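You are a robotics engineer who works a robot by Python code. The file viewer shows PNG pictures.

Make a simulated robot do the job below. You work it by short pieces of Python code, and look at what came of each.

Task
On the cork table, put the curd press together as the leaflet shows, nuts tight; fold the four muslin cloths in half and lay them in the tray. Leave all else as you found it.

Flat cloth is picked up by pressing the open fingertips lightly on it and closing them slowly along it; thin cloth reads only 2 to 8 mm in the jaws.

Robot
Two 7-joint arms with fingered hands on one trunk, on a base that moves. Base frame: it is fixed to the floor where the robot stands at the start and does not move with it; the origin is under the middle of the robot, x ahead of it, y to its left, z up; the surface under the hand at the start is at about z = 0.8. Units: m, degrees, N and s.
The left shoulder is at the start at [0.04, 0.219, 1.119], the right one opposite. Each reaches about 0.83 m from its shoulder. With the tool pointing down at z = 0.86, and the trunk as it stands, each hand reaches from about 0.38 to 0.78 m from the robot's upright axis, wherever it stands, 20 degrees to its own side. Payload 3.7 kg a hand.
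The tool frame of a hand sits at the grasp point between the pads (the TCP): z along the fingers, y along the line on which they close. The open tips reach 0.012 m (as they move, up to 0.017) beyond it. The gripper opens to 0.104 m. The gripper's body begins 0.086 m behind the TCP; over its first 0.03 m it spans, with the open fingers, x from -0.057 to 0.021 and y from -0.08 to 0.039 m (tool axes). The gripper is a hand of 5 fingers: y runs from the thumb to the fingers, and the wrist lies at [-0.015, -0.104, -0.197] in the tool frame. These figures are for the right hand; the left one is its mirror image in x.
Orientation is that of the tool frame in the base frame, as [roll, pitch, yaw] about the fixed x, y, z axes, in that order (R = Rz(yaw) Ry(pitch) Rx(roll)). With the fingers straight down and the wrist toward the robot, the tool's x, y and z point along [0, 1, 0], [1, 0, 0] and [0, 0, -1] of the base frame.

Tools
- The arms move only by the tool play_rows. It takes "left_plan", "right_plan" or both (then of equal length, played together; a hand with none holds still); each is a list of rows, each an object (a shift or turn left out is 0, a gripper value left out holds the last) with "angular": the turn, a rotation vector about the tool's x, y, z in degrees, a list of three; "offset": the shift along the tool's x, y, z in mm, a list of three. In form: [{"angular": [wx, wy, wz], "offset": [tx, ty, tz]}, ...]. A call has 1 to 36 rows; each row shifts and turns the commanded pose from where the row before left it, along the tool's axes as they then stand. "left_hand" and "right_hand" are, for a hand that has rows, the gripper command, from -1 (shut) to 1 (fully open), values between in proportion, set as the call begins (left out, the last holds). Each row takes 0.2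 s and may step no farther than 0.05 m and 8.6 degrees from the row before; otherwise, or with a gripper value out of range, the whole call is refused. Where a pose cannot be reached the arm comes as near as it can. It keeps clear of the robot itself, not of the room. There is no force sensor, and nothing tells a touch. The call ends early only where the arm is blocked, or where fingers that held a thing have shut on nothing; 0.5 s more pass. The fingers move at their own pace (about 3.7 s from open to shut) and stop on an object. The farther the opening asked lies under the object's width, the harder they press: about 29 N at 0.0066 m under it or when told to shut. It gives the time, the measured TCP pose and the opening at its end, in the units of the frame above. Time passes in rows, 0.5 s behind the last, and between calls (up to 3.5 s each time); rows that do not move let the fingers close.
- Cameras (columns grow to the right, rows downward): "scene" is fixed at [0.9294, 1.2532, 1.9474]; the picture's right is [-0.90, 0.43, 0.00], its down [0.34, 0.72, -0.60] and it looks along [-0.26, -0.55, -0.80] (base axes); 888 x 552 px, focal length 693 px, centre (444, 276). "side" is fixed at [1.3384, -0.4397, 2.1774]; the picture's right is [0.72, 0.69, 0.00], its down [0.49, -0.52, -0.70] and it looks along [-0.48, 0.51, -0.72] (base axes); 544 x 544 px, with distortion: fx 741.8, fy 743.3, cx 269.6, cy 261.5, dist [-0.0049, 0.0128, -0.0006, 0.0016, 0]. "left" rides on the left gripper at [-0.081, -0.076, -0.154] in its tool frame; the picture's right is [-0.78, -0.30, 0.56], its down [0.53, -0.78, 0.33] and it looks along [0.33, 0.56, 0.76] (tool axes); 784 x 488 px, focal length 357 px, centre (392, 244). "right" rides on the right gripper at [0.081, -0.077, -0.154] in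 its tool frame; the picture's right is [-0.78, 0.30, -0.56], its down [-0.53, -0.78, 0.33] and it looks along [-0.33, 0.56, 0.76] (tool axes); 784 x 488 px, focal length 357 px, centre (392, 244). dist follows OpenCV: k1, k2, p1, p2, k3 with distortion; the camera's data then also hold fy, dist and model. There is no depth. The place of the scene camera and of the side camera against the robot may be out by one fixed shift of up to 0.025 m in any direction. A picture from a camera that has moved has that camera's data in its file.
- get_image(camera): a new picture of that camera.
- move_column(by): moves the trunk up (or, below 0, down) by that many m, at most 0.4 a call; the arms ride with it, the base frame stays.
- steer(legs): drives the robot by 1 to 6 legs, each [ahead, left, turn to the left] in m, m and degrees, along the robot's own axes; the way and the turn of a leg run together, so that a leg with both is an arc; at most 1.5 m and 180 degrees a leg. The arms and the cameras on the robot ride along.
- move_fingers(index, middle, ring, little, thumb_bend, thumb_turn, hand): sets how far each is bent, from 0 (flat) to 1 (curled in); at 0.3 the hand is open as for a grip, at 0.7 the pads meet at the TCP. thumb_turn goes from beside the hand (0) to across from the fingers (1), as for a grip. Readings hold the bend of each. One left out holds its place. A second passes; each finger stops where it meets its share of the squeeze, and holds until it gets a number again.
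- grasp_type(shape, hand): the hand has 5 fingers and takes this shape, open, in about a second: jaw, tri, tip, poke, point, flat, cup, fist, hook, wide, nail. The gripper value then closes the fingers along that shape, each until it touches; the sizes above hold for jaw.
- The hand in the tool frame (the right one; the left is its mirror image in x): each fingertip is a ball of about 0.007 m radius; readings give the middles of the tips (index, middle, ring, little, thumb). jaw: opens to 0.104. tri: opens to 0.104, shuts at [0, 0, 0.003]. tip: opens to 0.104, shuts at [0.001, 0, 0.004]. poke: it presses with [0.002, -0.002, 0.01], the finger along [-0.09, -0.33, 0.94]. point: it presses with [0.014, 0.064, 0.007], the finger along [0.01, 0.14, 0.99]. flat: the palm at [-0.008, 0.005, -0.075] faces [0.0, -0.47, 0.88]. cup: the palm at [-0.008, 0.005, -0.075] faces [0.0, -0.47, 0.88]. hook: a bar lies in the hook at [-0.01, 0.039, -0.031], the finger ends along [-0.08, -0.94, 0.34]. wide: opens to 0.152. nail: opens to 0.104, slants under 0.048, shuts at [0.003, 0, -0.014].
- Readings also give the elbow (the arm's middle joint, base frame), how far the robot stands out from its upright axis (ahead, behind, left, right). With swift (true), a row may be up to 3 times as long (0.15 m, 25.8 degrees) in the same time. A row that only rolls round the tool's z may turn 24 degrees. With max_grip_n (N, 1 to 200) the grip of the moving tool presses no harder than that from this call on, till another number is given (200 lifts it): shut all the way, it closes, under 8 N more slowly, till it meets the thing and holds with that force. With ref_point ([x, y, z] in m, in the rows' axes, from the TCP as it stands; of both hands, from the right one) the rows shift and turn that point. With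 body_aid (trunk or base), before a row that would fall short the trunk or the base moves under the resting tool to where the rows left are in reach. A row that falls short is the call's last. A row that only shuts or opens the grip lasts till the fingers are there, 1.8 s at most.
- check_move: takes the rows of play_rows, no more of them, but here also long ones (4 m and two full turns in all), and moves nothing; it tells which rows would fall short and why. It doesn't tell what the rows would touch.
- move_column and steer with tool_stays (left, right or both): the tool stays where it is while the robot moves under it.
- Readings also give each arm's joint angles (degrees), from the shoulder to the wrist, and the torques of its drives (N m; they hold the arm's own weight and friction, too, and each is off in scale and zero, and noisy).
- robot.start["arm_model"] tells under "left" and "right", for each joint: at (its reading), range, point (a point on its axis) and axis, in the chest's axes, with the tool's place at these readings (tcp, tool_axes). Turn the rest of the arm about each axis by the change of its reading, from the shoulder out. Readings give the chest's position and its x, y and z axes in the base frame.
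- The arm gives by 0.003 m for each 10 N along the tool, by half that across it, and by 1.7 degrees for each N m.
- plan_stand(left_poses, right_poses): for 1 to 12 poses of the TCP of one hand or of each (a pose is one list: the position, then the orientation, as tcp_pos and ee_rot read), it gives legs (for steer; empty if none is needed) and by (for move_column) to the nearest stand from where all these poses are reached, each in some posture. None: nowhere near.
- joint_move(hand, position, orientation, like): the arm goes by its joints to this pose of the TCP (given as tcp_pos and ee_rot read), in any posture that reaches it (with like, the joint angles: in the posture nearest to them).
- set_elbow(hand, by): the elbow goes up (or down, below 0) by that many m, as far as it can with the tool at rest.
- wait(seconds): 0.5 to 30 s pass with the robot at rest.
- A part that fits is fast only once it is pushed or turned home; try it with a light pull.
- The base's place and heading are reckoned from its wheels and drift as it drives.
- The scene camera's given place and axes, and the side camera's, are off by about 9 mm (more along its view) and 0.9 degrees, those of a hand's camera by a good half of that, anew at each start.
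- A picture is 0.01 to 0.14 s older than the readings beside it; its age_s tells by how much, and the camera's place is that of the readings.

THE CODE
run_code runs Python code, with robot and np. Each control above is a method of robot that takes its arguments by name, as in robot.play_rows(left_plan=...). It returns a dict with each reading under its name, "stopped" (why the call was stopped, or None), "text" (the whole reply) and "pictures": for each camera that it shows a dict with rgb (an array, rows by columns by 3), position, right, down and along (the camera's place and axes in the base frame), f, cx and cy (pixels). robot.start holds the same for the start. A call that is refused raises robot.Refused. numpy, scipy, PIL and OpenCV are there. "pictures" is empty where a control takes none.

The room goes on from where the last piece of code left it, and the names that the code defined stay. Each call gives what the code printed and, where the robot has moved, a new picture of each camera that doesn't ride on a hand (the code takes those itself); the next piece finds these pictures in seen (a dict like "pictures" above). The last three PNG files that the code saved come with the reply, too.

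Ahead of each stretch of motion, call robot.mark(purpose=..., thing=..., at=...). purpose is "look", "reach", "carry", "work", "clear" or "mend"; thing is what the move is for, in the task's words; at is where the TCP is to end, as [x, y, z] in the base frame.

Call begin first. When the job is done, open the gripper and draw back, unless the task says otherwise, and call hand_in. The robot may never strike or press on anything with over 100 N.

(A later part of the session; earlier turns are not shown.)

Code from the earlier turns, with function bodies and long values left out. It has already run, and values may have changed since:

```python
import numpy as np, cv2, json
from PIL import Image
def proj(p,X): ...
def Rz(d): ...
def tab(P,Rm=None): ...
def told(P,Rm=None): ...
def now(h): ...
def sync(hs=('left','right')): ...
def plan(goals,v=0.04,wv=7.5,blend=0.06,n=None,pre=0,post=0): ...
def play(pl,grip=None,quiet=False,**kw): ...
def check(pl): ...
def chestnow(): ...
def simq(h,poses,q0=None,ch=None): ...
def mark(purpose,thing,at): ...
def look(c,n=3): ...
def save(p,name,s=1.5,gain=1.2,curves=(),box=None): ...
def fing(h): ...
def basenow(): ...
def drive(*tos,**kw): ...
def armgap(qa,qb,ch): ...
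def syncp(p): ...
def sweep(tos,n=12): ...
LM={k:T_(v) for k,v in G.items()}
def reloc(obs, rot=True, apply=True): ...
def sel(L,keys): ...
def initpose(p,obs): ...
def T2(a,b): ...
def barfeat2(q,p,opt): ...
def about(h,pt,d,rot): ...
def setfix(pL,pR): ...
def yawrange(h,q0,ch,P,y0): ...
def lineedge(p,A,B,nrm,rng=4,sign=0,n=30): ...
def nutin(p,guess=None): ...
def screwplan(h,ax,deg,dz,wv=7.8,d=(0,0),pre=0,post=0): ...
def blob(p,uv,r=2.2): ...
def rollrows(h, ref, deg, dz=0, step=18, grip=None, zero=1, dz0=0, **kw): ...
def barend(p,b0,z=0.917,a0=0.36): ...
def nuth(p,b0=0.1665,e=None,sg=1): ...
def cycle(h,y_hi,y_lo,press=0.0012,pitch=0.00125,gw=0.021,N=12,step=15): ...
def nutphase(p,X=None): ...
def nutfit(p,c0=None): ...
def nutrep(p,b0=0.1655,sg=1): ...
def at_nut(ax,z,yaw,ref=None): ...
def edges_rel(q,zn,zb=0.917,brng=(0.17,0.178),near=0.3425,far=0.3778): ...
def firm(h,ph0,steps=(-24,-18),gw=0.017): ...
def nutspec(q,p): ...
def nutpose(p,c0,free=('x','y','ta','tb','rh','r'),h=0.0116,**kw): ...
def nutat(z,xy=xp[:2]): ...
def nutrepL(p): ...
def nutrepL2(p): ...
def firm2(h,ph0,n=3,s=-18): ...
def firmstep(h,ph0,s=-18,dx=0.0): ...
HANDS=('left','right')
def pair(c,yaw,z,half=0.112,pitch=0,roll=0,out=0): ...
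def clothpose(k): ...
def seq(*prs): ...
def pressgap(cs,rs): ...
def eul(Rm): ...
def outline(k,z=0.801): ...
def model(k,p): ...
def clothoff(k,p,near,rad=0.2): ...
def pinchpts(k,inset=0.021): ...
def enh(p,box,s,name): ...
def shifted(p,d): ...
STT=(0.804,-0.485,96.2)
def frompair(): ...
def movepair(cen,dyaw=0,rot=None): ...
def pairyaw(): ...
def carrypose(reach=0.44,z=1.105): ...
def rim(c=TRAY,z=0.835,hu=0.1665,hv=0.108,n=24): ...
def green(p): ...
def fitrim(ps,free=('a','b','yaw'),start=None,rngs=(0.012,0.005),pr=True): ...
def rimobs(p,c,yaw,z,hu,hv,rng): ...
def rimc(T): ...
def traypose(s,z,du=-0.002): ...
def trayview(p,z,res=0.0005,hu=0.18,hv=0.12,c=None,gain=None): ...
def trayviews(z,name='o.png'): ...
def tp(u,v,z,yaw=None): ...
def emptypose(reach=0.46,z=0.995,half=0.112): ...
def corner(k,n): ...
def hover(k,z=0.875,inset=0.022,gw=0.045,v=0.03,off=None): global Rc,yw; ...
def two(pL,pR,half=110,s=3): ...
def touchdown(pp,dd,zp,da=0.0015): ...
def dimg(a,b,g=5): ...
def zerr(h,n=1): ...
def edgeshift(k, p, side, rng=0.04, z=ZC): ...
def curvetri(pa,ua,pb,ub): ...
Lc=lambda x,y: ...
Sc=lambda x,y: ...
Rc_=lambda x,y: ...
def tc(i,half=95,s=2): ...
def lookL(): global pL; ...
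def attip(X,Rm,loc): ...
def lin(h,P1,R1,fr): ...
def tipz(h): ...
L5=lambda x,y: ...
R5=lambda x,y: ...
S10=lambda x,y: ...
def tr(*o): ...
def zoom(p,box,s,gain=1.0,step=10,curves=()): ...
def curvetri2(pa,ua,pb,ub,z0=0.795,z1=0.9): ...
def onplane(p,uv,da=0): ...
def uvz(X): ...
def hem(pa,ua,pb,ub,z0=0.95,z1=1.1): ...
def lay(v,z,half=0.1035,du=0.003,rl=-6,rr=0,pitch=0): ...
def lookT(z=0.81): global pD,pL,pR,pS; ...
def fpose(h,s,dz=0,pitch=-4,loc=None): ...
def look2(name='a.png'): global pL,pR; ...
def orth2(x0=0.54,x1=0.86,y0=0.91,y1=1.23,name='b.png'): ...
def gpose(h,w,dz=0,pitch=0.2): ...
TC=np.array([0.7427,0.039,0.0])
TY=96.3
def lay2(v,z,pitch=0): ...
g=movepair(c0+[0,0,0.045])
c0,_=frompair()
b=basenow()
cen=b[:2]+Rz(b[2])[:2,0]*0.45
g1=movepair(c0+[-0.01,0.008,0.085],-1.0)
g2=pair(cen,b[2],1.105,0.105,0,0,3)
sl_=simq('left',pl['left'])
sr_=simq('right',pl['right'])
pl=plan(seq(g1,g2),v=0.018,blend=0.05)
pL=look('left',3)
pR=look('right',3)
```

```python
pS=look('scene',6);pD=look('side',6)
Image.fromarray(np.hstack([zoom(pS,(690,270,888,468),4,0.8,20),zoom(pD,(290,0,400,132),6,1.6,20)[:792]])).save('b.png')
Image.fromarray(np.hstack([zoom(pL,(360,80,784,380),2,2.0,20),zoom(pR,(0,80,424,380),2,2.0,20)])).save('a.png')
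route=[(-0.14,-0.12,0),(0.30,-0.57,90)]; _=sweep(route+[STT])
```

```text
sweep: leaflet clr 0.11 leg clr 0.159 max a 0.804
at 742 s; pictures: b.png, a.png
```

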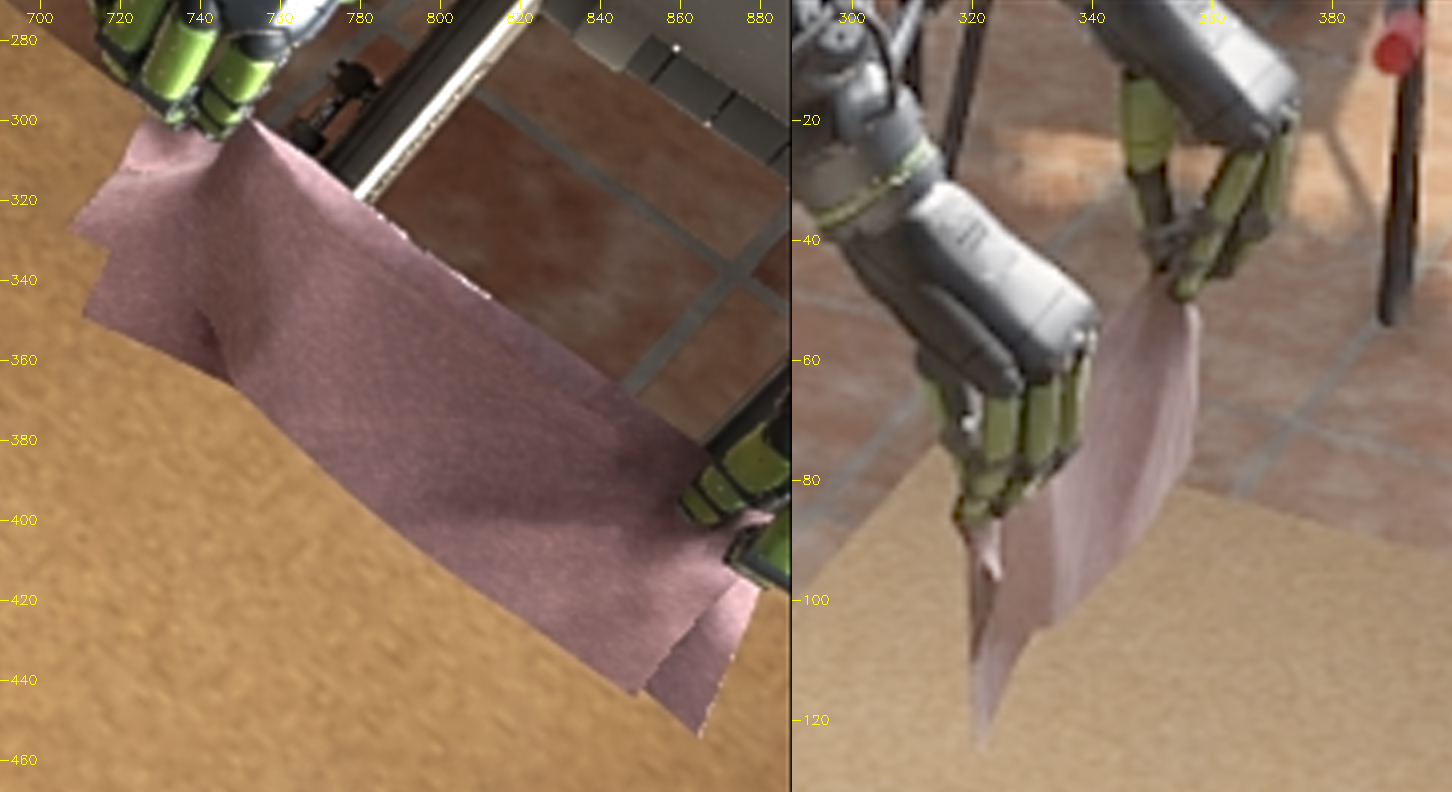

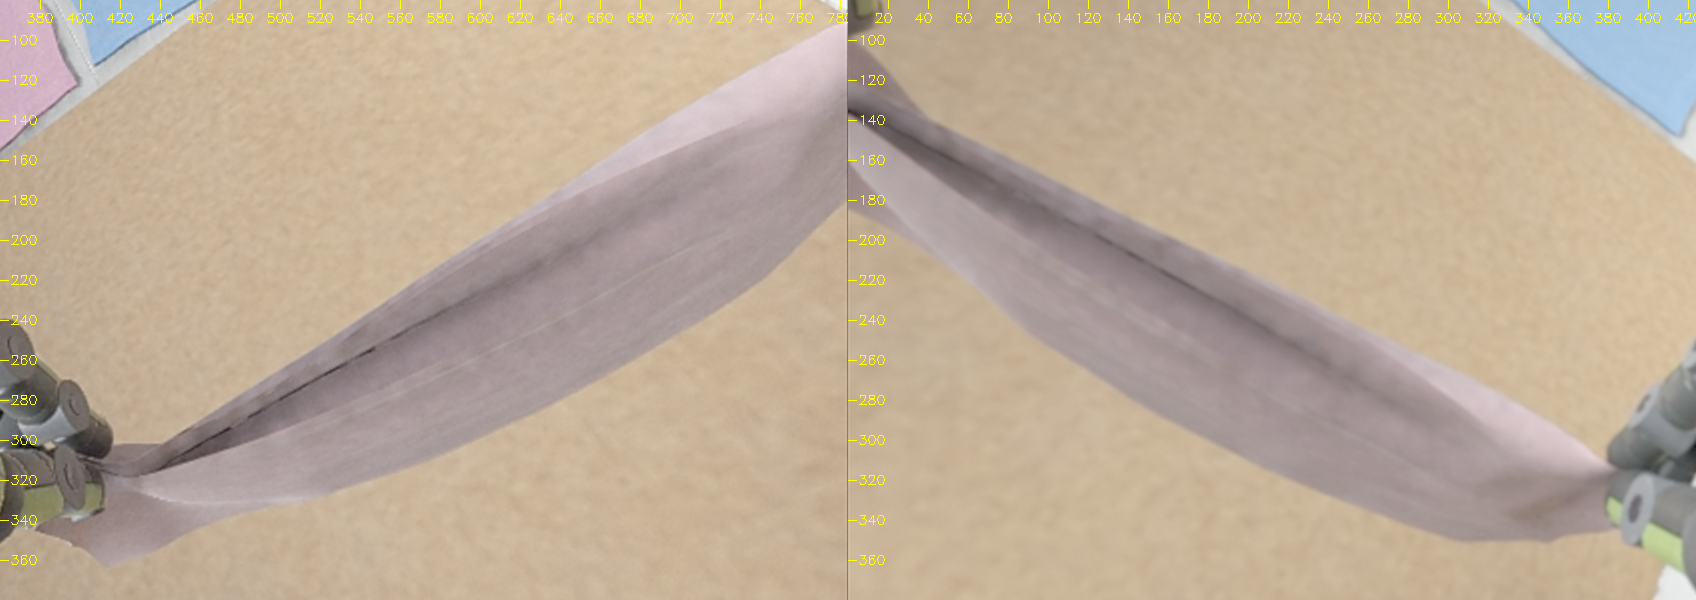

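```python
for nm,uv in [('R grip',(750,299)),('R fold end',(708,326)),('R corner',(711,348)),('hem',(748,366)),('hem',(790,402)),('hem',(820,423)),('L far corner',(850,443)),('L near corner',(865,454)),('L grip',(872,398)),('top mid',(810,343))]:
    print(nm,onplane(pS,uv),onplane(pS,uv,0.01),onplane(pS,uv,-0.01))
print(tr((pS,(711,348)),(pD,(322,124))))
print(tr((pS,(748,366)),(pD,(333,104))))
print(tr((pS,(865,454)),(pL,(414,362))))
```

```text
R grip (0.011, 0.011) (0.013, 0.022) (0.009, -0.0)
R fold end (-0.02, -0.099) (-0.018, -0.086) (-0.022, -0.112)
R corner (0.002, -0.139) (0.004, -0.126) (-0.0, -0.153)
hem (0.063, -0.115) (0.064, -0.102) (0.061, -0.128)
hem (0.14, -0.119) (0.14, -0.106) (0.14, -0.133)
hem (0.188, -0.113) (0.188, -0.1) (0.189, -0.127)
L far corner (0.233, -0.106) (0.232, -0.093) (0.234, -0.119)
L near corner (0.256, -0.104) (0.254, -0.091) (0.257, -0.117)
L grip (0.209, -0.0) (0.208, 0.011) (0.21, -0.012)
top mid (0.109, 0.013) (0.109, 0.024) (0.108, 0.001)
(array([0.4933, 0.8106, 0.9622]), [0.0011, 0.0011])
(array([0.4976, 0.8721, 0.9927]), [0.0017, 0.0017])
(array([0.4956, 1.0634, 0.9964]), [0.001, 0.001])
at 742 s; pictures: none, as the robot has not moved
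```

```python
mark('carry','pink muslin cloth',[0.30,-0.12,1.105])
drive(*route)
fing('left');fing('right')
pL=look('left',3);pR=look('right',3)
print(LM)
for k in ['st3','screw','tabNR','st1','st2']:
    print(k,proj(pL,np.array(LM[k]))[0].round(0),proj(pR,np.array(LM[k]))[0].round(0))
Image.fromarray(save(pL,None,2.0,1.2)).save('a.png');Image.fromarray(save(pR,None,2.0,1.2)).save('b.png')
```

```text
legs [[-0.1834, -1.0365, 0.31], [-0.0079, -0.699, 90.0]]
left [ 0.1999 -0.0932  1.1037] [90.8  0.1 -3.1] err mm [0. 0. 0.] w 0.0 q [95.5, 40.3, -81.0, 123.3, 63.8, -90.5, 82.2] elb [-0.109 -0.255  1.256]
right [ 0.4092 -0.091   1.1056] [90.4 -0.1  3. ] err mm [0. 0. 0.] w 0.0 q [101.0, 43.2, -86.7, 124.1, 66.4, -86.3, 82.8] elb [ 0.723 -0.256  1.277]
base [ 0.303 -0.545] 90.7 chest z 1.2282 t 752.2
0.0 [0.7, 0.71, 0.72, 0.72, 0.7, 1.0] [[-0.0084, 0.0018, 0.0043], [0.0116, 0.0009, 0.0046], [0.0284, 0.0006, 0.0007], [0.0413, 0.0027, -0.0123], [0.0001, -0.009, 0.0052]]
0.0 [0.72, 0.72, 0.72, 0.72, 0.64, 1.0] [[0.0028, -0.0029, 0.0021], [-0.0108, -0.0013, 0.0037], [-0.0262, -0.0003, 0.0008], [-0.0425, 0.002, -0.0119], [-0.003, -0.0118, 0.0006]]
{'nut2': array([0.77569264, 0.2350016 , 0.81440428]), 'postR': array([0.36023782, 0.19107803, 0.93075521]), 'bh1': array([0.92441232, 0.25674709, 0.81282839]), 'bh2': array([0.87609432, 0.62338291, 0.81282843]), 'folS': array([0.74061292, 0.48106753, 0.88669281]), 'folL': array([ 0.33702558, -0.0795744 ,  0.88685718]), 'st1': array([0.67620083, 0.19932509, 0.80173008]), 'st2': array([0.67566613, 0.62149756, 0.80170287]), 'st3': array([0.48417641, 0.19802338, 0.80142997]), 'pink': array([0.83667828, 0.65348218, 0.80000944]), 'nut1': array([0.48244896, 0.14892144, 0.81437054]), 'screw': array([0.4109443 , 0.19171985, 0.82526705]), 'bc':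 array([0.42824652, 0.16693496, 0.82423774]), 'tabFR': array([ 0.97111471, -0.16742362,  0.79946999]), 'ltop': array([0.63392451, 0.19829062, 1.06255254]), 'tabNR': array([ 0.254, -0.172,  0.8  ])}
st3 [605.  85.] [388. 220.]
screw [556. 109.] [357. 192.]
tabNR [602. 416.] [ 74. 377.]
st1 [755. -12.] [471. 275.]
st2 [569. -97.] [500. 138.]
at 753 s; pictures: scene, side, a.png, b.png
```

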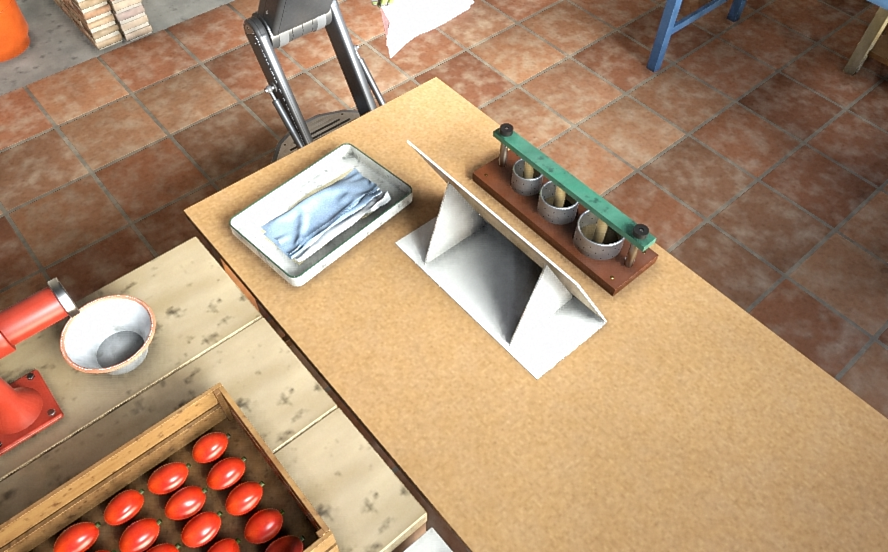

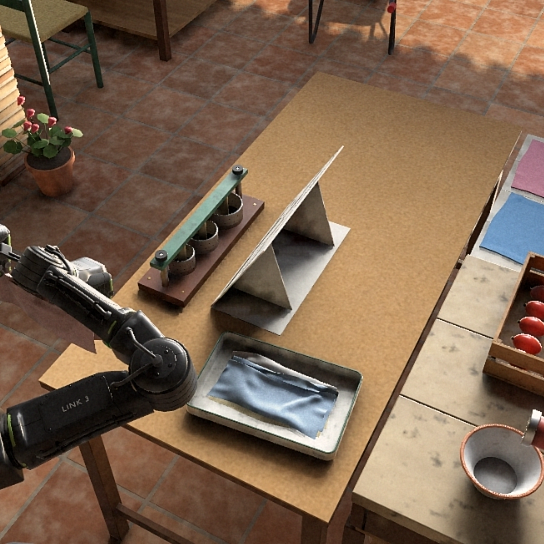

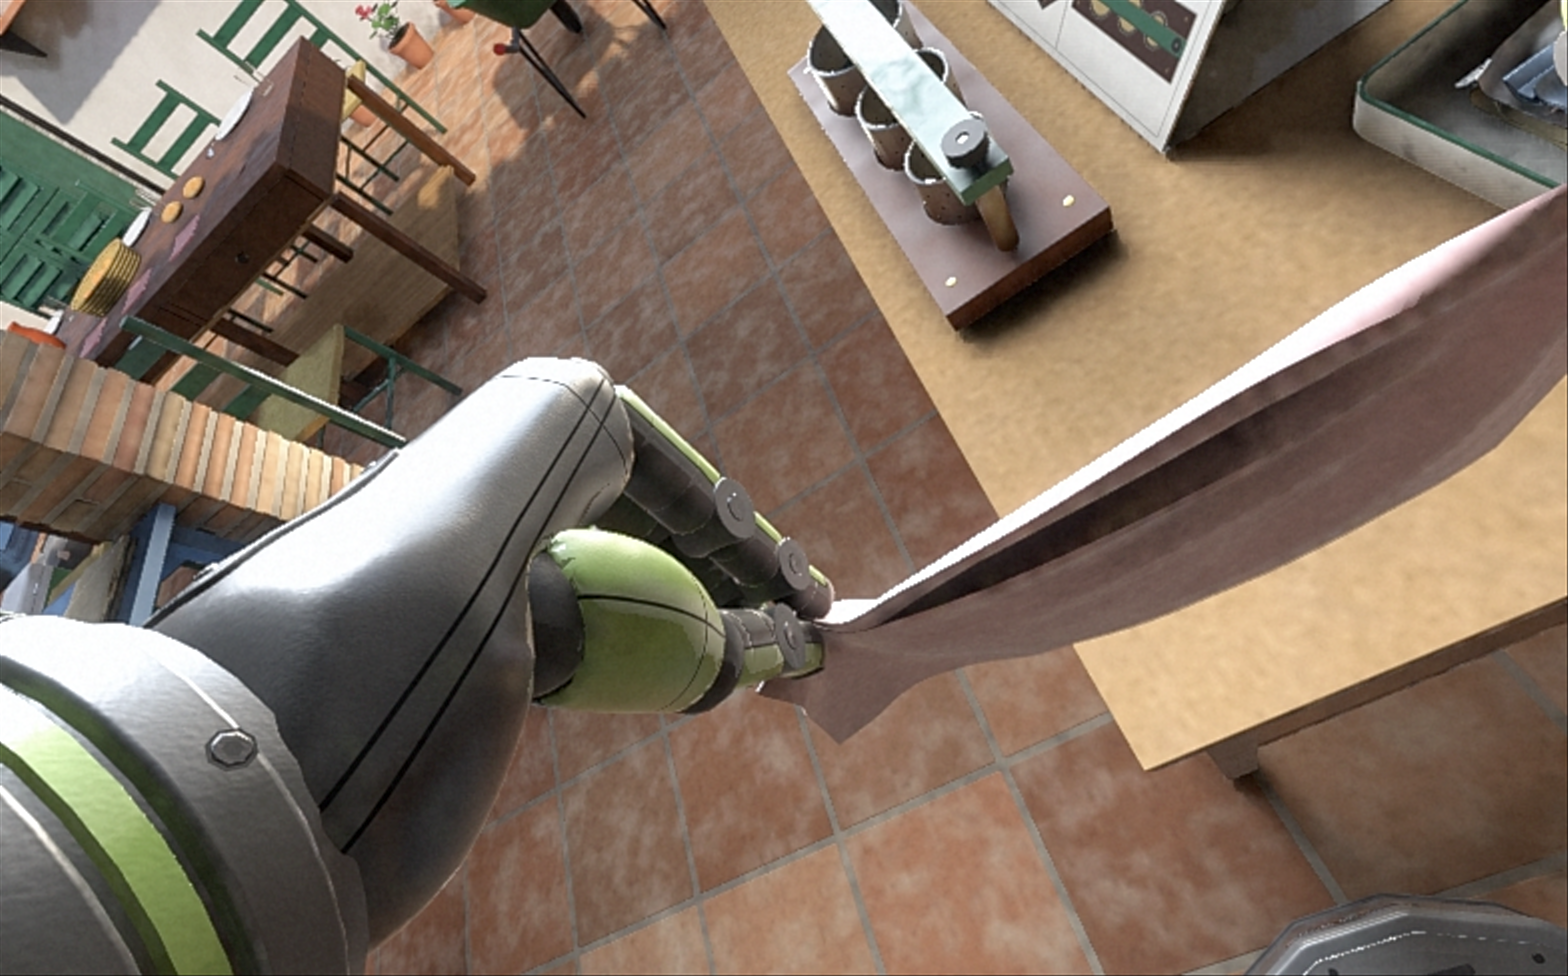

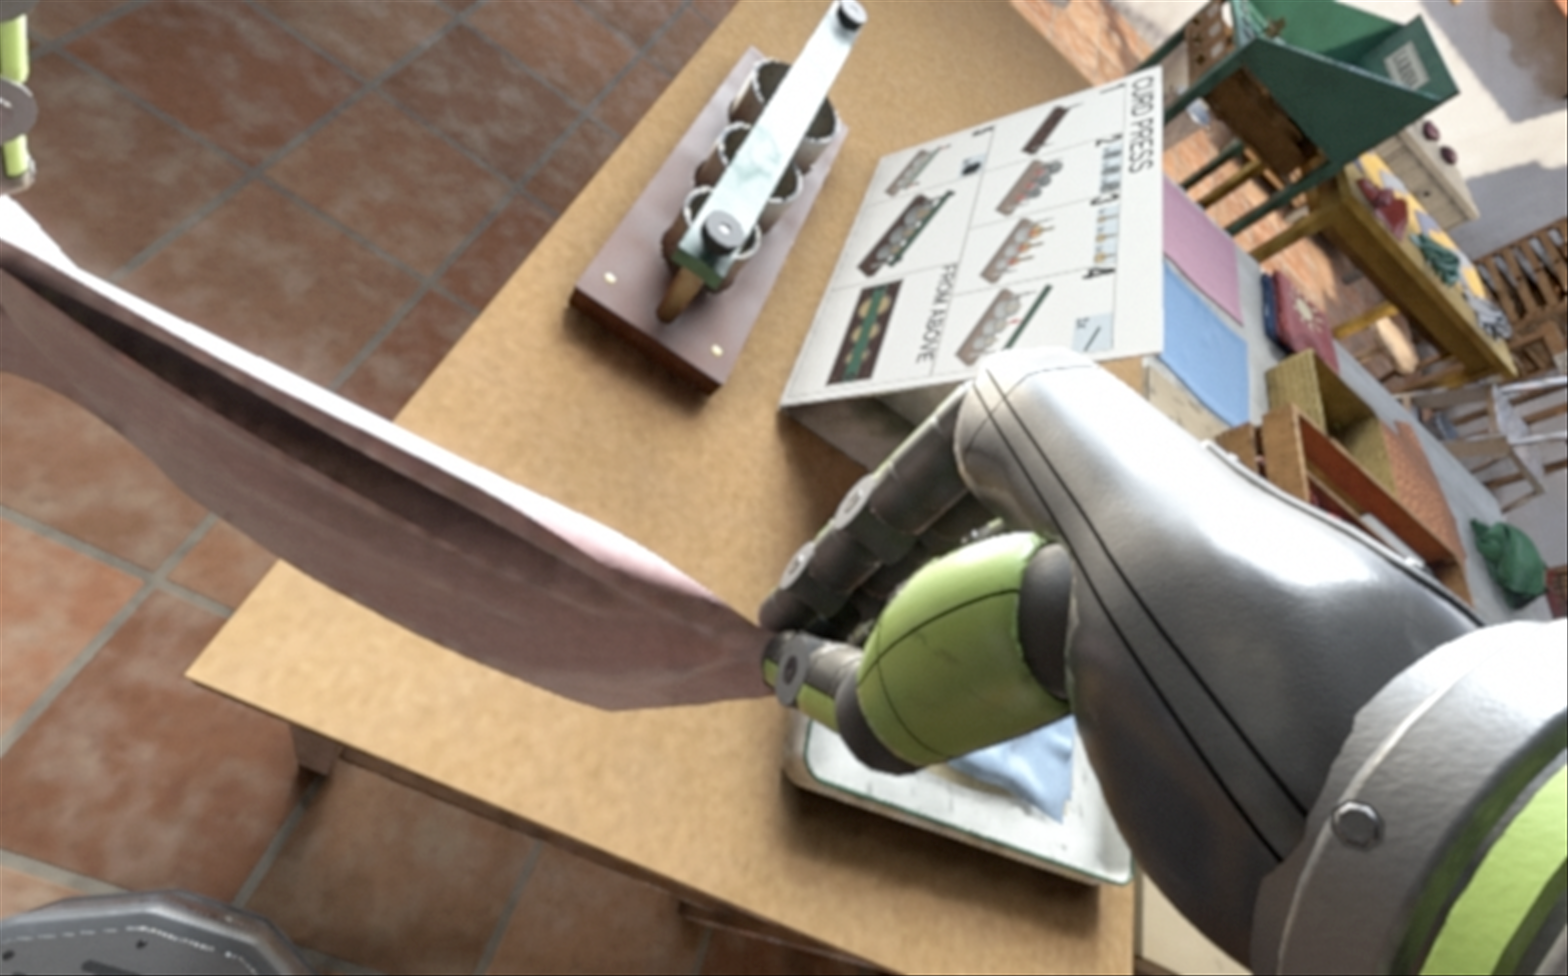

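```python
reloc([(pL,LM['st3'],(583,76.5)),(pL,LM['screw'],(534,100.5)),(pL,LM['tabNR'],(572,385)),(pR,LM['st3'],(390,203)),(pR,LM['screw'],(358,175)),(pR,LM['tabNR'],(93.5,338))])
sync(); print(basenow()); o=sweep([STT])
assert o[:,2].min()>0.05 and o[:,3].min()>0.04
mark('carry','pink muslin cloth',[0.86,-0.03,1.105])
drive(STT)
fing('left');fing('right')
pL=look('left',3);pR=look('right',3)
for k in ['st3','st1','st2','screw']:
    print(k,proj(pL,np.array(LM[k]))[0].round(0),proj(pR,np.array(LM[k]))[0].round(0))
Image.fromarray(save(pL,None,2.0,1.2)).save('a.png');Image.fromarray(save(pR,None,2.0,1.2)).save('b.png')
```

```text
reloc [ 10.61 -36.24  -0.07] res px [-0.2  0.3  1.9 -1.5  1.4  0.  -0.6 -1.   1.6 -1.4 -1.4 -0.5]
[ 0.31246227 -0.58121365 90.61967715]
sweep: leaflet clr 0.185 leg clr 0.178 max a 0.804
legs [[0.0668, -0.4966, 5.58]]
left [ 0.6485 -0.0466  1.1038] [96.8  0.1 -3.1] err mm [0. 0. 0.] w 0.0 q [95.5, 40.3, -81.0, 123.3, 63.8, -90.5, 82.2] elb [ 0.36  -0.24   1.256]
right [ 0.8565 -0.022   1.106 ] [96.4 -0.   3. ] err mm [0. 0. 0.] w 0.0 q [101.0, 43.2, -86.7, 124.1, 66.4, -86.3, 82.8] elb [ 1.186 -0.153  1.277]
base [ 0.8   -0.479] 97.1 chest z 1.2281 t 755.9
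0.0 [0.7, 0.71, 0.72, 0.72, 0.7, 1.0] [[-0.0084, 0.0018, 0.0043], [0.0116, 0.0009, 0.0046], [0.0284, 0.0006, 0.0007], [0.0413, 0.0027, -0.0123], [0.0001, -0.009, 0.0052]]
0.0 [0.72, 0.72, 0.72, 0.72, 0.64, 1.0] [[0.0028, -0.0029, 0.0021], [-0.0108, -0.0013, 0.0037], [-0.0262, -0.0003, 0.0008], [-0.0425, 0.002, -0.0119], [-0.003, -0.0118, 0.0006]]
st3 [374. 250.] [123.  66.]
st1 [475. 198.] [248. 160.]
st2 [414.  48.] [370.  46.]
screw [332. 265.] [61. 11.]
at 756 s; pictures: scene, side, a.png, b.png
```

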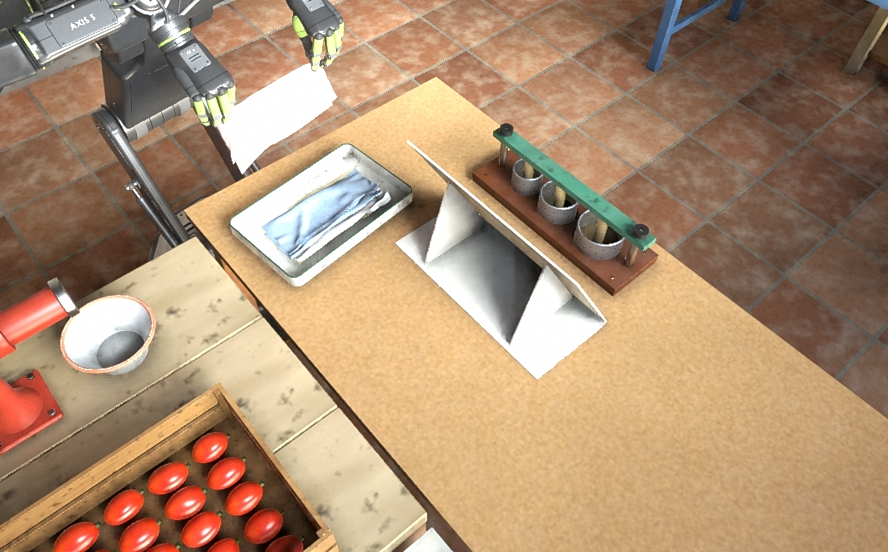

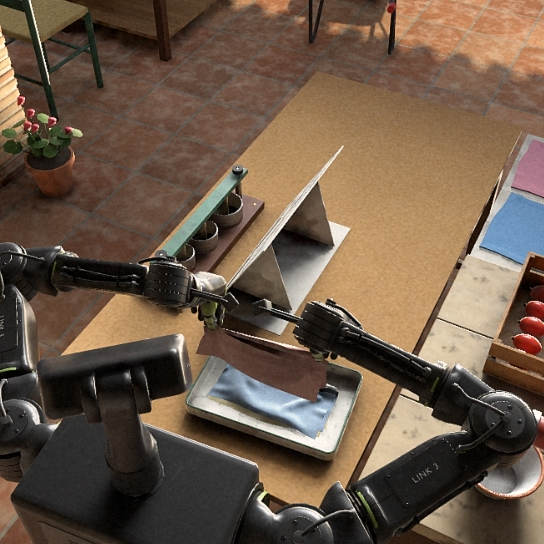

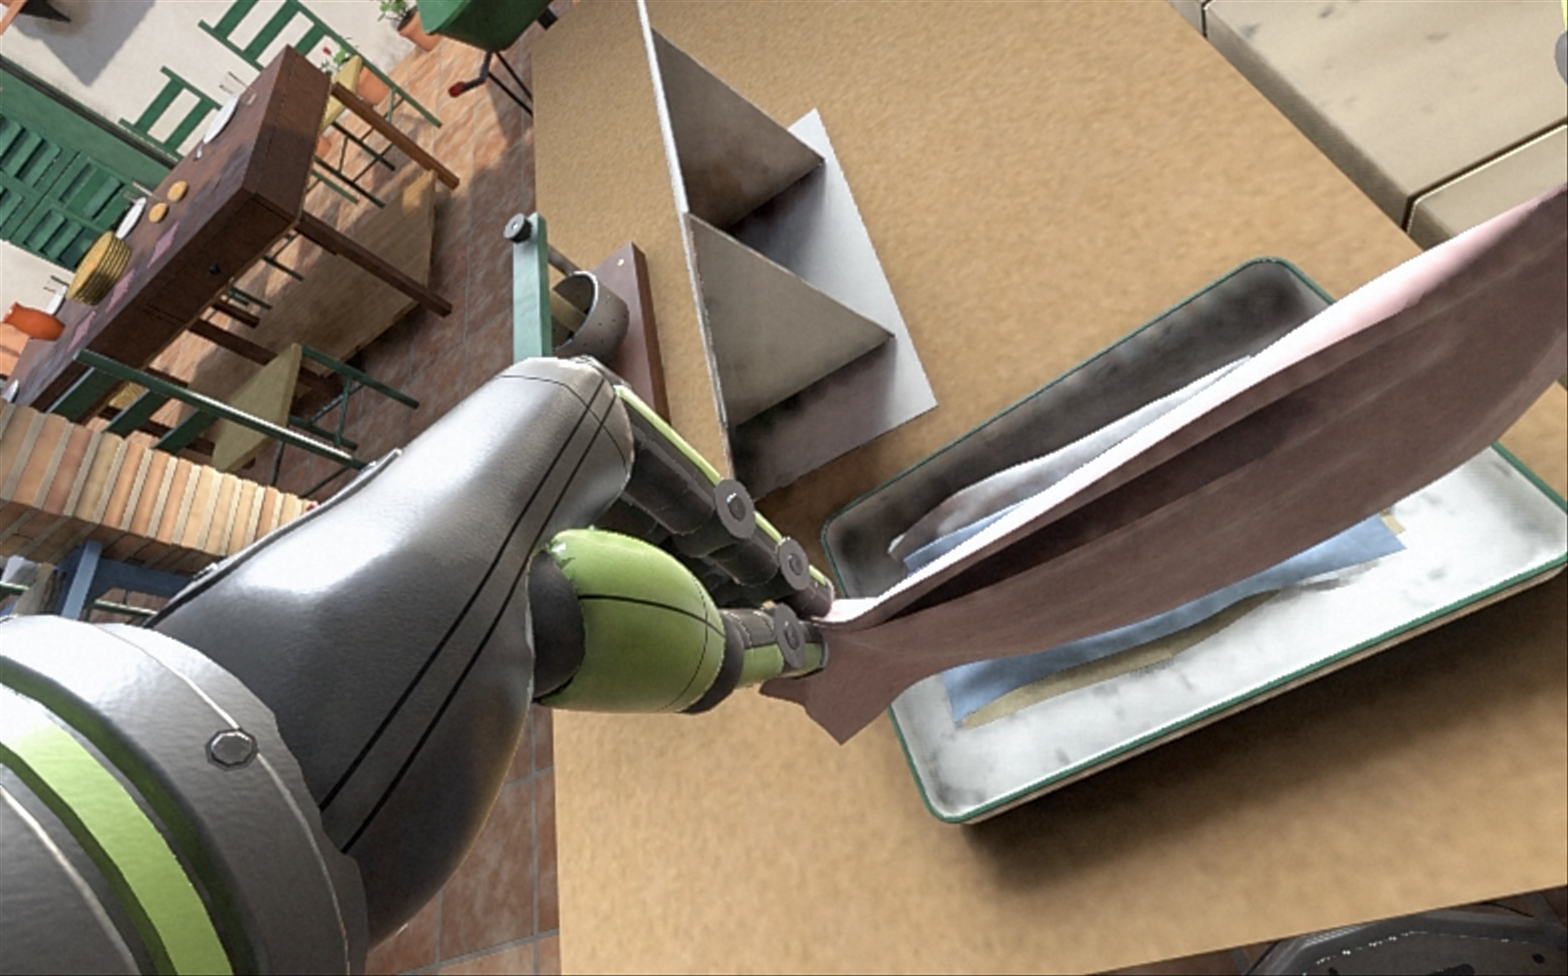

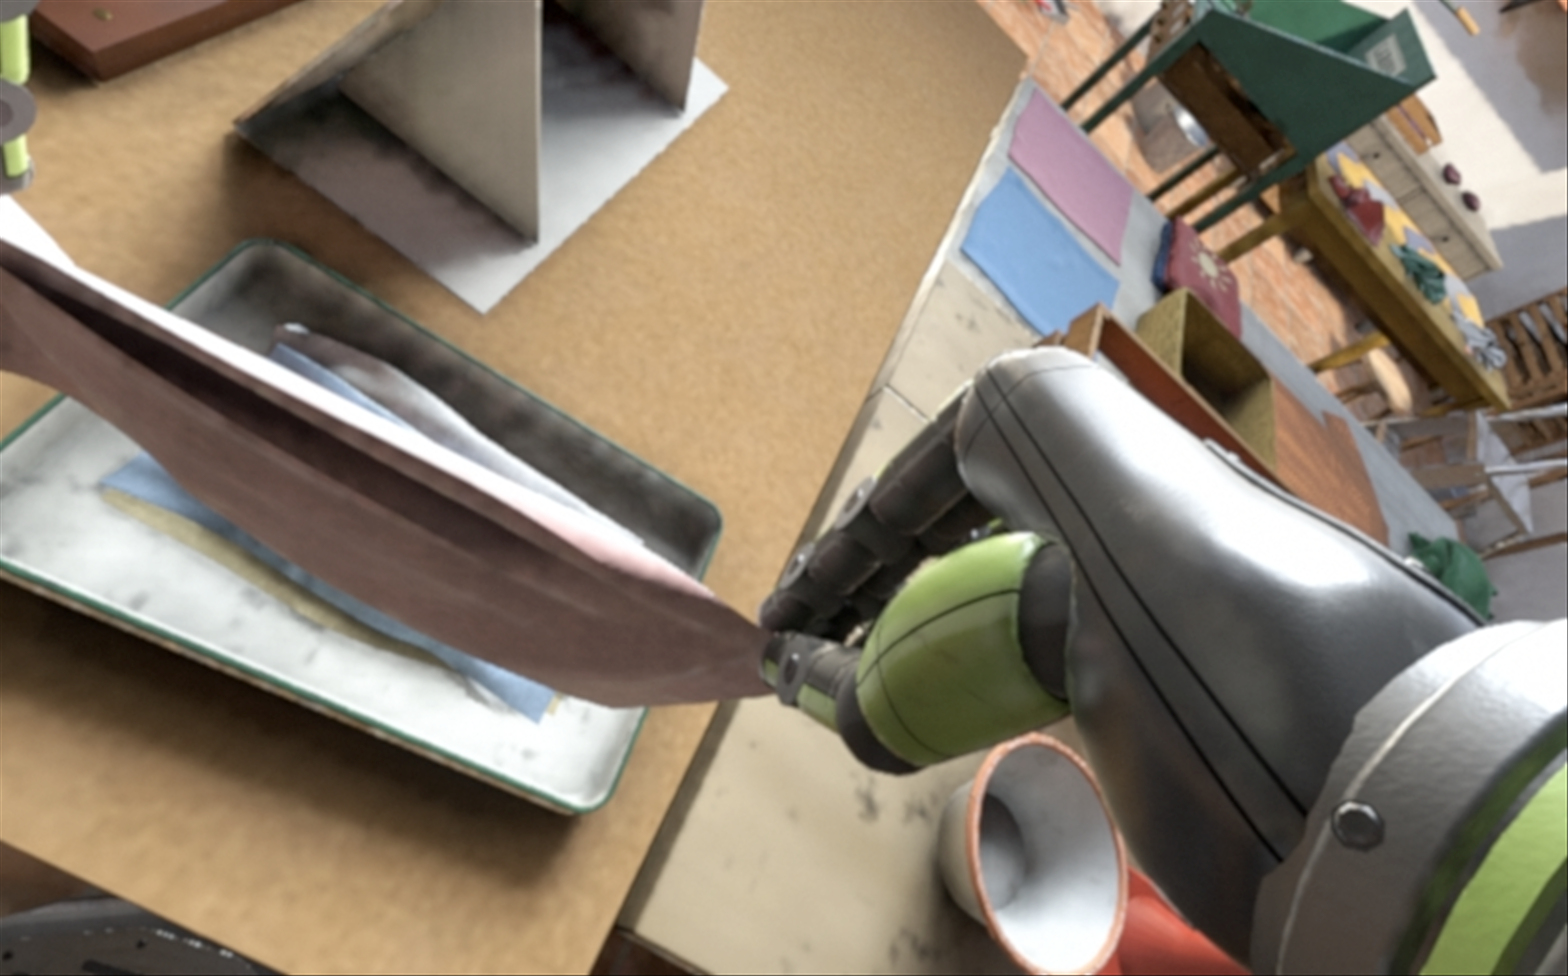

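```python
reloc([(pL,LM['st1'],(468,202.5)),(pL,LM['st2'],(408,54)),(pR,LM['st3'],(117,62)),(pR,LM['st1'],(242,157)),(pR,LM['st2'],(364.5,44)),(pR,LM['screw'],(54,7.5))])
sync();syncp(pR);syncp(pL)
fa=fitrim([pR]);fb=fitrim([pL])
print('old',TC,TY)
TC=np.array([(fa['a']+fb['a'])/2,(fa['b']+fb['b'])/2,0]);TY=(fa['yaw']+fb['yaw'])/2
V=Rz(TY)@[1,0,0];U=-Rz(TY)@[0,1,0]
print(TC,TY,uvz(now('left')[0]),uvz(now('right')[0]))
pS=look('scene',8);pD=look('side',8)
Image.fromarray(np.hstack([zoom(pS,(200,40,360,200),5,0.3,10),zoom(pD,(185,290,345,450),5,2.2,10)])).save('b.png')
```

```text
reloc [ 8.75  2.42 -0.33] res px [ 2.6 -1.3  1.8 -2.4 -1.2  0.4  0.7 -0.6  1.1 -1.5 -1.8 -0.9]
['right'] {'a': 0.7439, 'b': 0.0399, 'yaw': 96.3205} n 100 inl 68 ends 24
['left'] {'a': 0.7421, 'b': 0.0406, 'yaw': 96.7017} n 116 inl 107 ends 24
old [0.7427 0.039  0.    ] 96.3
[0.74301463 0.04027462 0.        ] 96.51110051107449 [-0.097 -0.075  1.104] [ 0.113 -0.075  1.106]
at 756 s; pictures: b.png
```

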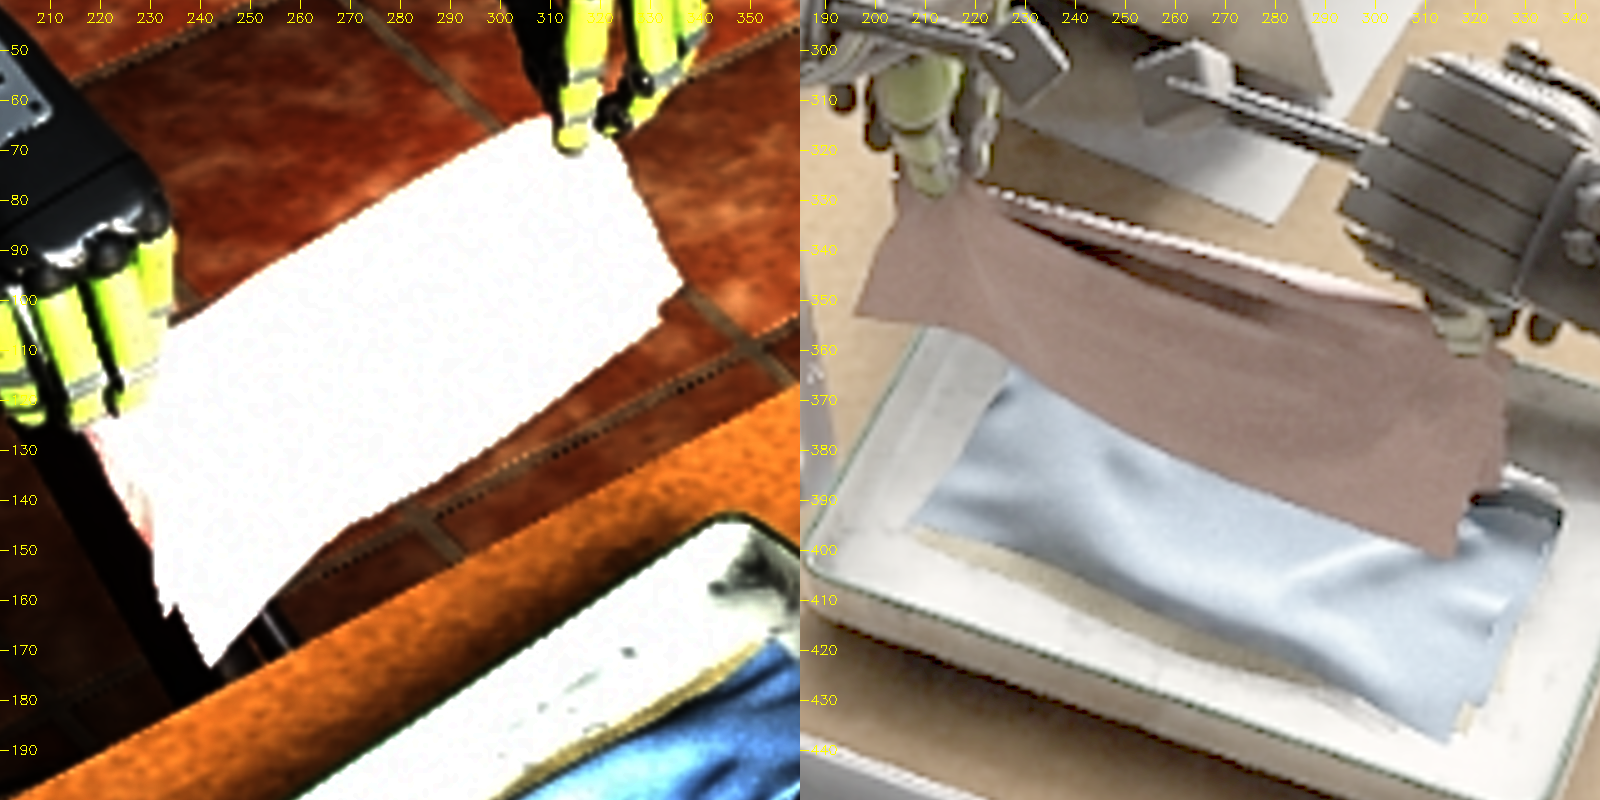

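```python
for nm,o in [('R long',((pS,(242,173)),(pD,(315.5,402)))),('R short',((pS,(232,163)),(pD,(325,388)))),('L near',((pS,(337,97)),(pD,(196,353)),(pL,(421,372)))),('L near2',((pD,(196,353)),(pL,(421,372))))]:
    X,e=tr(*o);print(nm,uvz(X),e)
hl=[(421,372),(450,348),(480,332),(540,322),(600,299),(660,268),(720,238),(760,212),(784,182)]
hr=[(0,184),(30,196),(70,222),(100,252),(150,284),(200,312),(250,335),(300,351),(330,353),(385,347)]
print('hand cams');hem(pL,hl,pR,hr,0.95,1.1)
hd=[(196,353),(208,354),(218,355),(228,362),(240,371),(250,376),(270,384),(290,392),(315,402)]
hs=[(332,104),(320,112),(300,127),(285,139),(270,145),(260,155),(250,165),(242,173)]
print('side vs left');hem(pD,hd,pL,hl,0.95,1.1)
print('side vs right');hem(pD,hd,pR,hr,0.95,1.1)
print('side vs scene');hem(pD,hd,pS,hs,0.95,1.1)
print('far hem on plane',[onplane(pS,uv) for uv in hs])
print('near hem on plane',[onplane(pD,uv) for uv in hd])
```

```text
R long [ 0.119 -0.081  0.955] [0.0003, 0.0003]
R short [ 0.135 -0.073  0.999] [0.0011, 0.0011]
L near [-0.137 -0.083  0.992] [0.0005, 0.0015, 0.0019]
L near2 [-0.134 -0.086  0.998] [0.0013, 0.0013]
hand cams
  [-0.156 -0.073  0.95 ] 58.0
  [-0.107 -0.078  0.993] 0.6
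  [-0.076 -0.082  1.01 ] 0.1
  [-0.038 -0.082  0.963] 0.1
  [ 0.004 -0.097  1.01 ] 0.0
  [ 0.022 -0.118  1.1  ] 1.3
  [ 0.099 -0.08   0.95 ] 1.2
  [ 0.111 -0.086  0.988] 0.0
  [ 0.137 -0.073  0.978] 0.0
side vs left
  [-0.134 -0.084  0.994] 0.1
  [-0.11  -0.08   0.997] 0.1
  [-0.087 -0.081  1.007] 0.1
  [-0.066 -0.081  0.994] 0.0
  [-0.037 -0.088  0.987] 0.1
  [-0.016 -0.088  0.982] 0.3
  [ 0.027 -0.089  0.978] 0.3
  [ 0.067 -0.085  0.967] 0.0
  [ 0.117 -0.078  0.95 ] 0.3
side vs right
  [-0.152 -0.055  0.95 ] 35.4
  [-0.114 -0.073  0.987] 6.0
  [-0.088 -0.079  1.003] 0.1
  [-0.067 -0.079  0.991] 0.3
  [-0.038 -0.087  0.986] 0.3
  [-0.015 -0.09   0.984] 0.2
  [ 0.028 -0.093  0.984] 0.2
  [ 0.069 -0.09   0.975] 0.2
  [ 0.117 -0.078  0.95 ] 0.2
side vs scene
  [-0.136 -0.081  0.989] 8.1
  [-0.112 -0.075  0.99 ] 0.0
  [-0.092 -0.072  0.993] 0.2
  [-0.068 -0.076  0.986] 0.2
  [-0.04  -0.081  0.977] 0.2
  [-0.018 -0.082  0.973] 0.1
  [ 0.025 -0.084  0.971] 0.2
  [ 0.067 -0.085  0.967] 0.1
  [ 0.118 -0.081  0.955] 0.0
far hem on plane [(0.228, -0.112), (0.195, -0.113), (0.141, -0.119), (0.101, -0.125), (0.065, -0.117), (0.039, -0.126), (0.012, -0.134), (-0.009, -0.141)]
near hem on plane [(0.253, -0.122), (0.225, -0.112), (0.203, -0.105), (0.182, -0.117), (0.156, -0.135), (0.134, -0.141), (0.091, -0.146), (0.049, -0.15), (-0.004, -0.156)]
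at 756 s; pictures: none, as the robot has not moved
```

```python
trayviews(0.822,'o.png')
Image.fromarray(np.hstack([zoom(pS,(240,150,410,280),5,0.5,10)])).save('b.png')
```

```text
at 756 s; pictures: o.png, b.png
```

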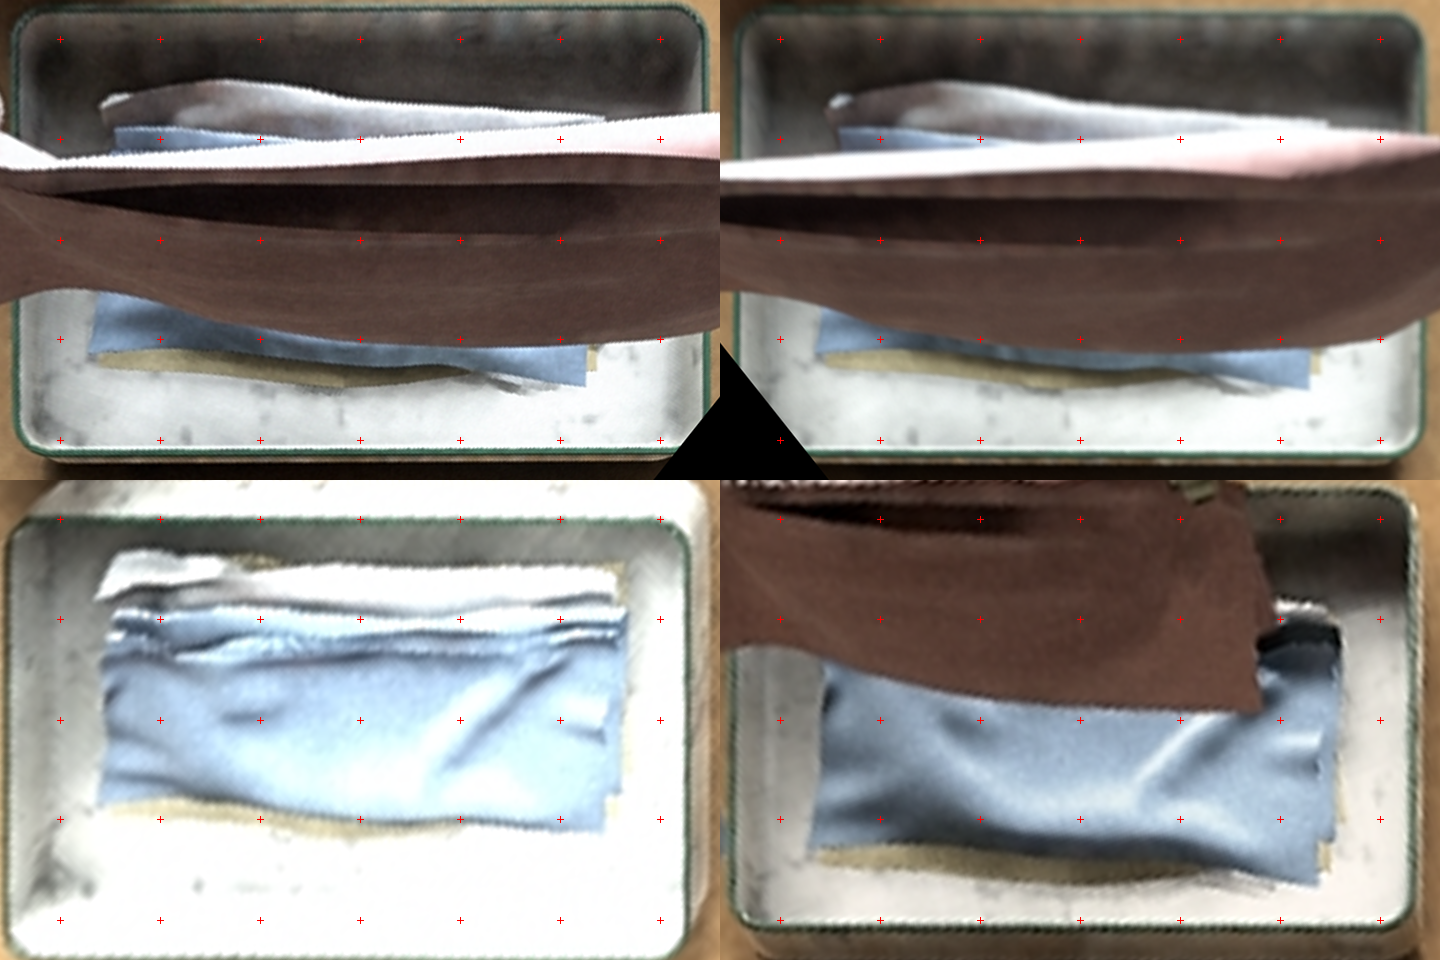

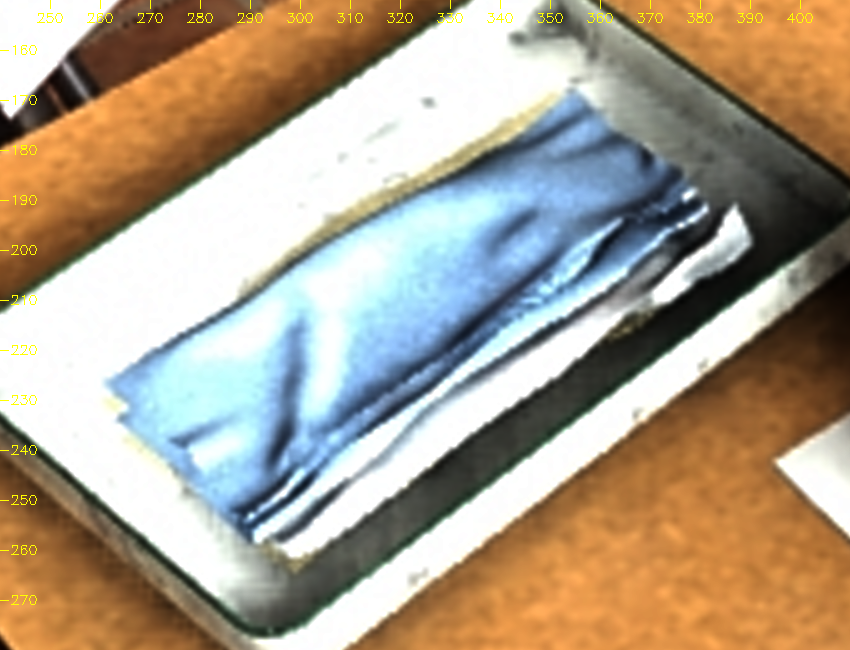

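```python
def lay3(v,z,pitch=0): return lay(v,z,half=0.105,du=0.005,rl=-3,rr=3,pitch=pitch)
plA=plan(seq(lay3(0.054,1.01),lay3(0.054,0.98)),v=0.022,blend=0.03)
sl_=simq('left',plA['left']);sr_=simq('right',plA['right'])
for a_,b_,pa,pb in zip(sl_,sr_,plA['left'],plA['right']):
    print(uvz(tab(*pa)[0]),uvz(tab(*pb)[0]),'clr',round(a_[2],3),round(b_[2],3),'e',np.round(a_[1],4),np.round(b_[1],4),'gap',np.round(armgap(a_[0],b_[0],chestnow()),3))
W=[lay3(0.054,0.98),lay3(0.04,0.962),lay3(0.04,0.938),lay3(0.0,0.894,2),lay3(-0.03,0.866,6),lay3(-0.058,0.84,10)]
for h in HANDS:
    for o in simq(h,[told(*w[h]) for w in W]): print(h,o[0].round(0),round(o[1],4),round(o[2],3))
```

```text
[-0.095 -0.07   1.1  ] [ 0.115 -0.069  1.102] clr 0.172 0.26 e 0.0002 0.0 gap 0.013
[-0.096 -0.059  1.091] [ 0.114 -0.057  1.093] clr 0.159 0.251 e 0.0 0.0 gap 0.013
[-0.096 -0.042  1.079] [ 0.114 -0.041  1.081] clr 0.141 0.239 e 0.0 0.0 gap 0.013
[-0.097 -0.025  1.067] [ 0.113 -0.024  1.068] clr 0.123 0.228 e 0.0 0.0 gap 0.013
[-0.098 -0.009  1.055] [ 0.112 -0.008  1.056] clr 0.107 0.219 e 0.0 0.0 gap 0.013
[-0.098  0.008  1.043] [0.112 0.009 1.044] clr 0.09 0.211 e 0.0 0.0 gap 0.013
[-0.099  0.025  1.031] [0.111 0.025 1.031] clr 0.072 0.202 e 0.0 0.0 gap 0.013
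[-0.099  0.04   1.017] [0.111 0.041 1.018] clr 0.056 0.196 e 0.0 0.0 gap 0.013
[-0.1    0.053  1.001] [0.11  0.053 1.001] clr 0.045 0.193 e 0.0 0.0 gap 0.013
[-0.1    0.054  0.987] [0.11  0.054 0.987] clr 0.045 0.194 e 0.0 0.0 gap 0.013
[-0.1    0.054  0.98 ] [0.11  0.054 0.98 ] clr 0.047 0.196 e 0.0001 0.0001 gap 0.013
left [ 82.  33. -89.  94.  50. -69.  69.] 0.0001 0.047
left [ 80.  34. -90.  97.  48. -68.  72.] 0.0 0.063
left [ 78.  34. -91.  96.  45. -66.  73.] 0.0 0.065
left [ 72.  36. -94. 104.  34. -67.  82.] 0.0001 0.111
left [ 67.  38. -97. 110.  21. -68.  90.] 0.0001 0.145
left [  62.   39. -100.  113.    8.  -71.   97.] 0.0001 0.178
right [ 87.  33. -95.  94.  53. -66.  72.] 0.0001 0.196
right [ 85.  34. -96.  97.  50. -66.  75.] 0.0 0.204
right [ 82.  34. -97.  96.  47. -64.  76.] 0.0 0.212
right [  77.   36. -100.  104.   35.  -64.   86.] 0.0001 0.244
right [  72.   38. -103.  110.   22.  -67.   94.] 0.0001 0.261
right [  66.   39. -105.  113.    9.  -70.  101.] 0.0001 0.28
at 756 s; pictures: none, as the robot has not moved
```

```python
g=lay3(0.052,0.982)
mark('carry','pink muslin cloth',g['right'][0])
plA=plan(seq(lay3(0.052,1.012),g),v=0.018,blend=0.03)
play(plA,{'left':-1,'right':-1},max_grip_n=14)
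fing('left');fing('right')
pL=look('left',3);pR=look('right',3);pS=look('scene',8);pD=look('side',8)
Image.fromarray(np.hstack([zoom(pS,(240,120,400,280),5,0.35,10),zoom(pD,(205,280,365,440),5,2.0,10)])).save('b.png')
Image.fromarray(np.hstack([save(pL,None,1.0,1.4),save(pR,None,1.0,1.4)])).save('a.png')
```

```text
left [0.637  0.0816 0.9814] [96.4  0.1 -2.7] err mm [-0.8  1.  -0.6] w 0.0 q [82.5, 33.3, -88.3, 95.1, 50.2, -69.8, 69.2] elb [ 0.396 -0.213  1.191]
right [0.8455 0.1038 0.9823] [96.8  0.1  3.1] err mm [-0.9 -0.6  0.3] w 0.0 q [86.6, 34.1, -93.8, 95.9, 52.6, -66.5, 71.6] elb [ 1.148 -0.126  1.209]
base [ 0.805 -0.478] 96.8 chest z 1.2262 t 759.3
0.0 [0.7, 0.71, 0.72, 0.72, 0.7, 1.0] [[-0.0084, 0.0018, 0.0043], [0.0116, 0.0009, 0.0046], [0.0284, 0.0006, 0.0007], [0.0413, 0.0027, -0.0123], [0.0001, -0.009, 0.0052]]
0.0 [0.72, 0.72, 0.72, 0.72, 0.64, 1.0] [[0.0028, -0.0029, 0.0021], [-0.0108, -0.0013, 0.0037], [-0.0262, -0.0003, 0.0008], [-0.0425, 0.002, -0.0119], [-0.003, -0.0118, 0.0006]]
at 760 s; pictures: scene, side, b.png, a.png
```

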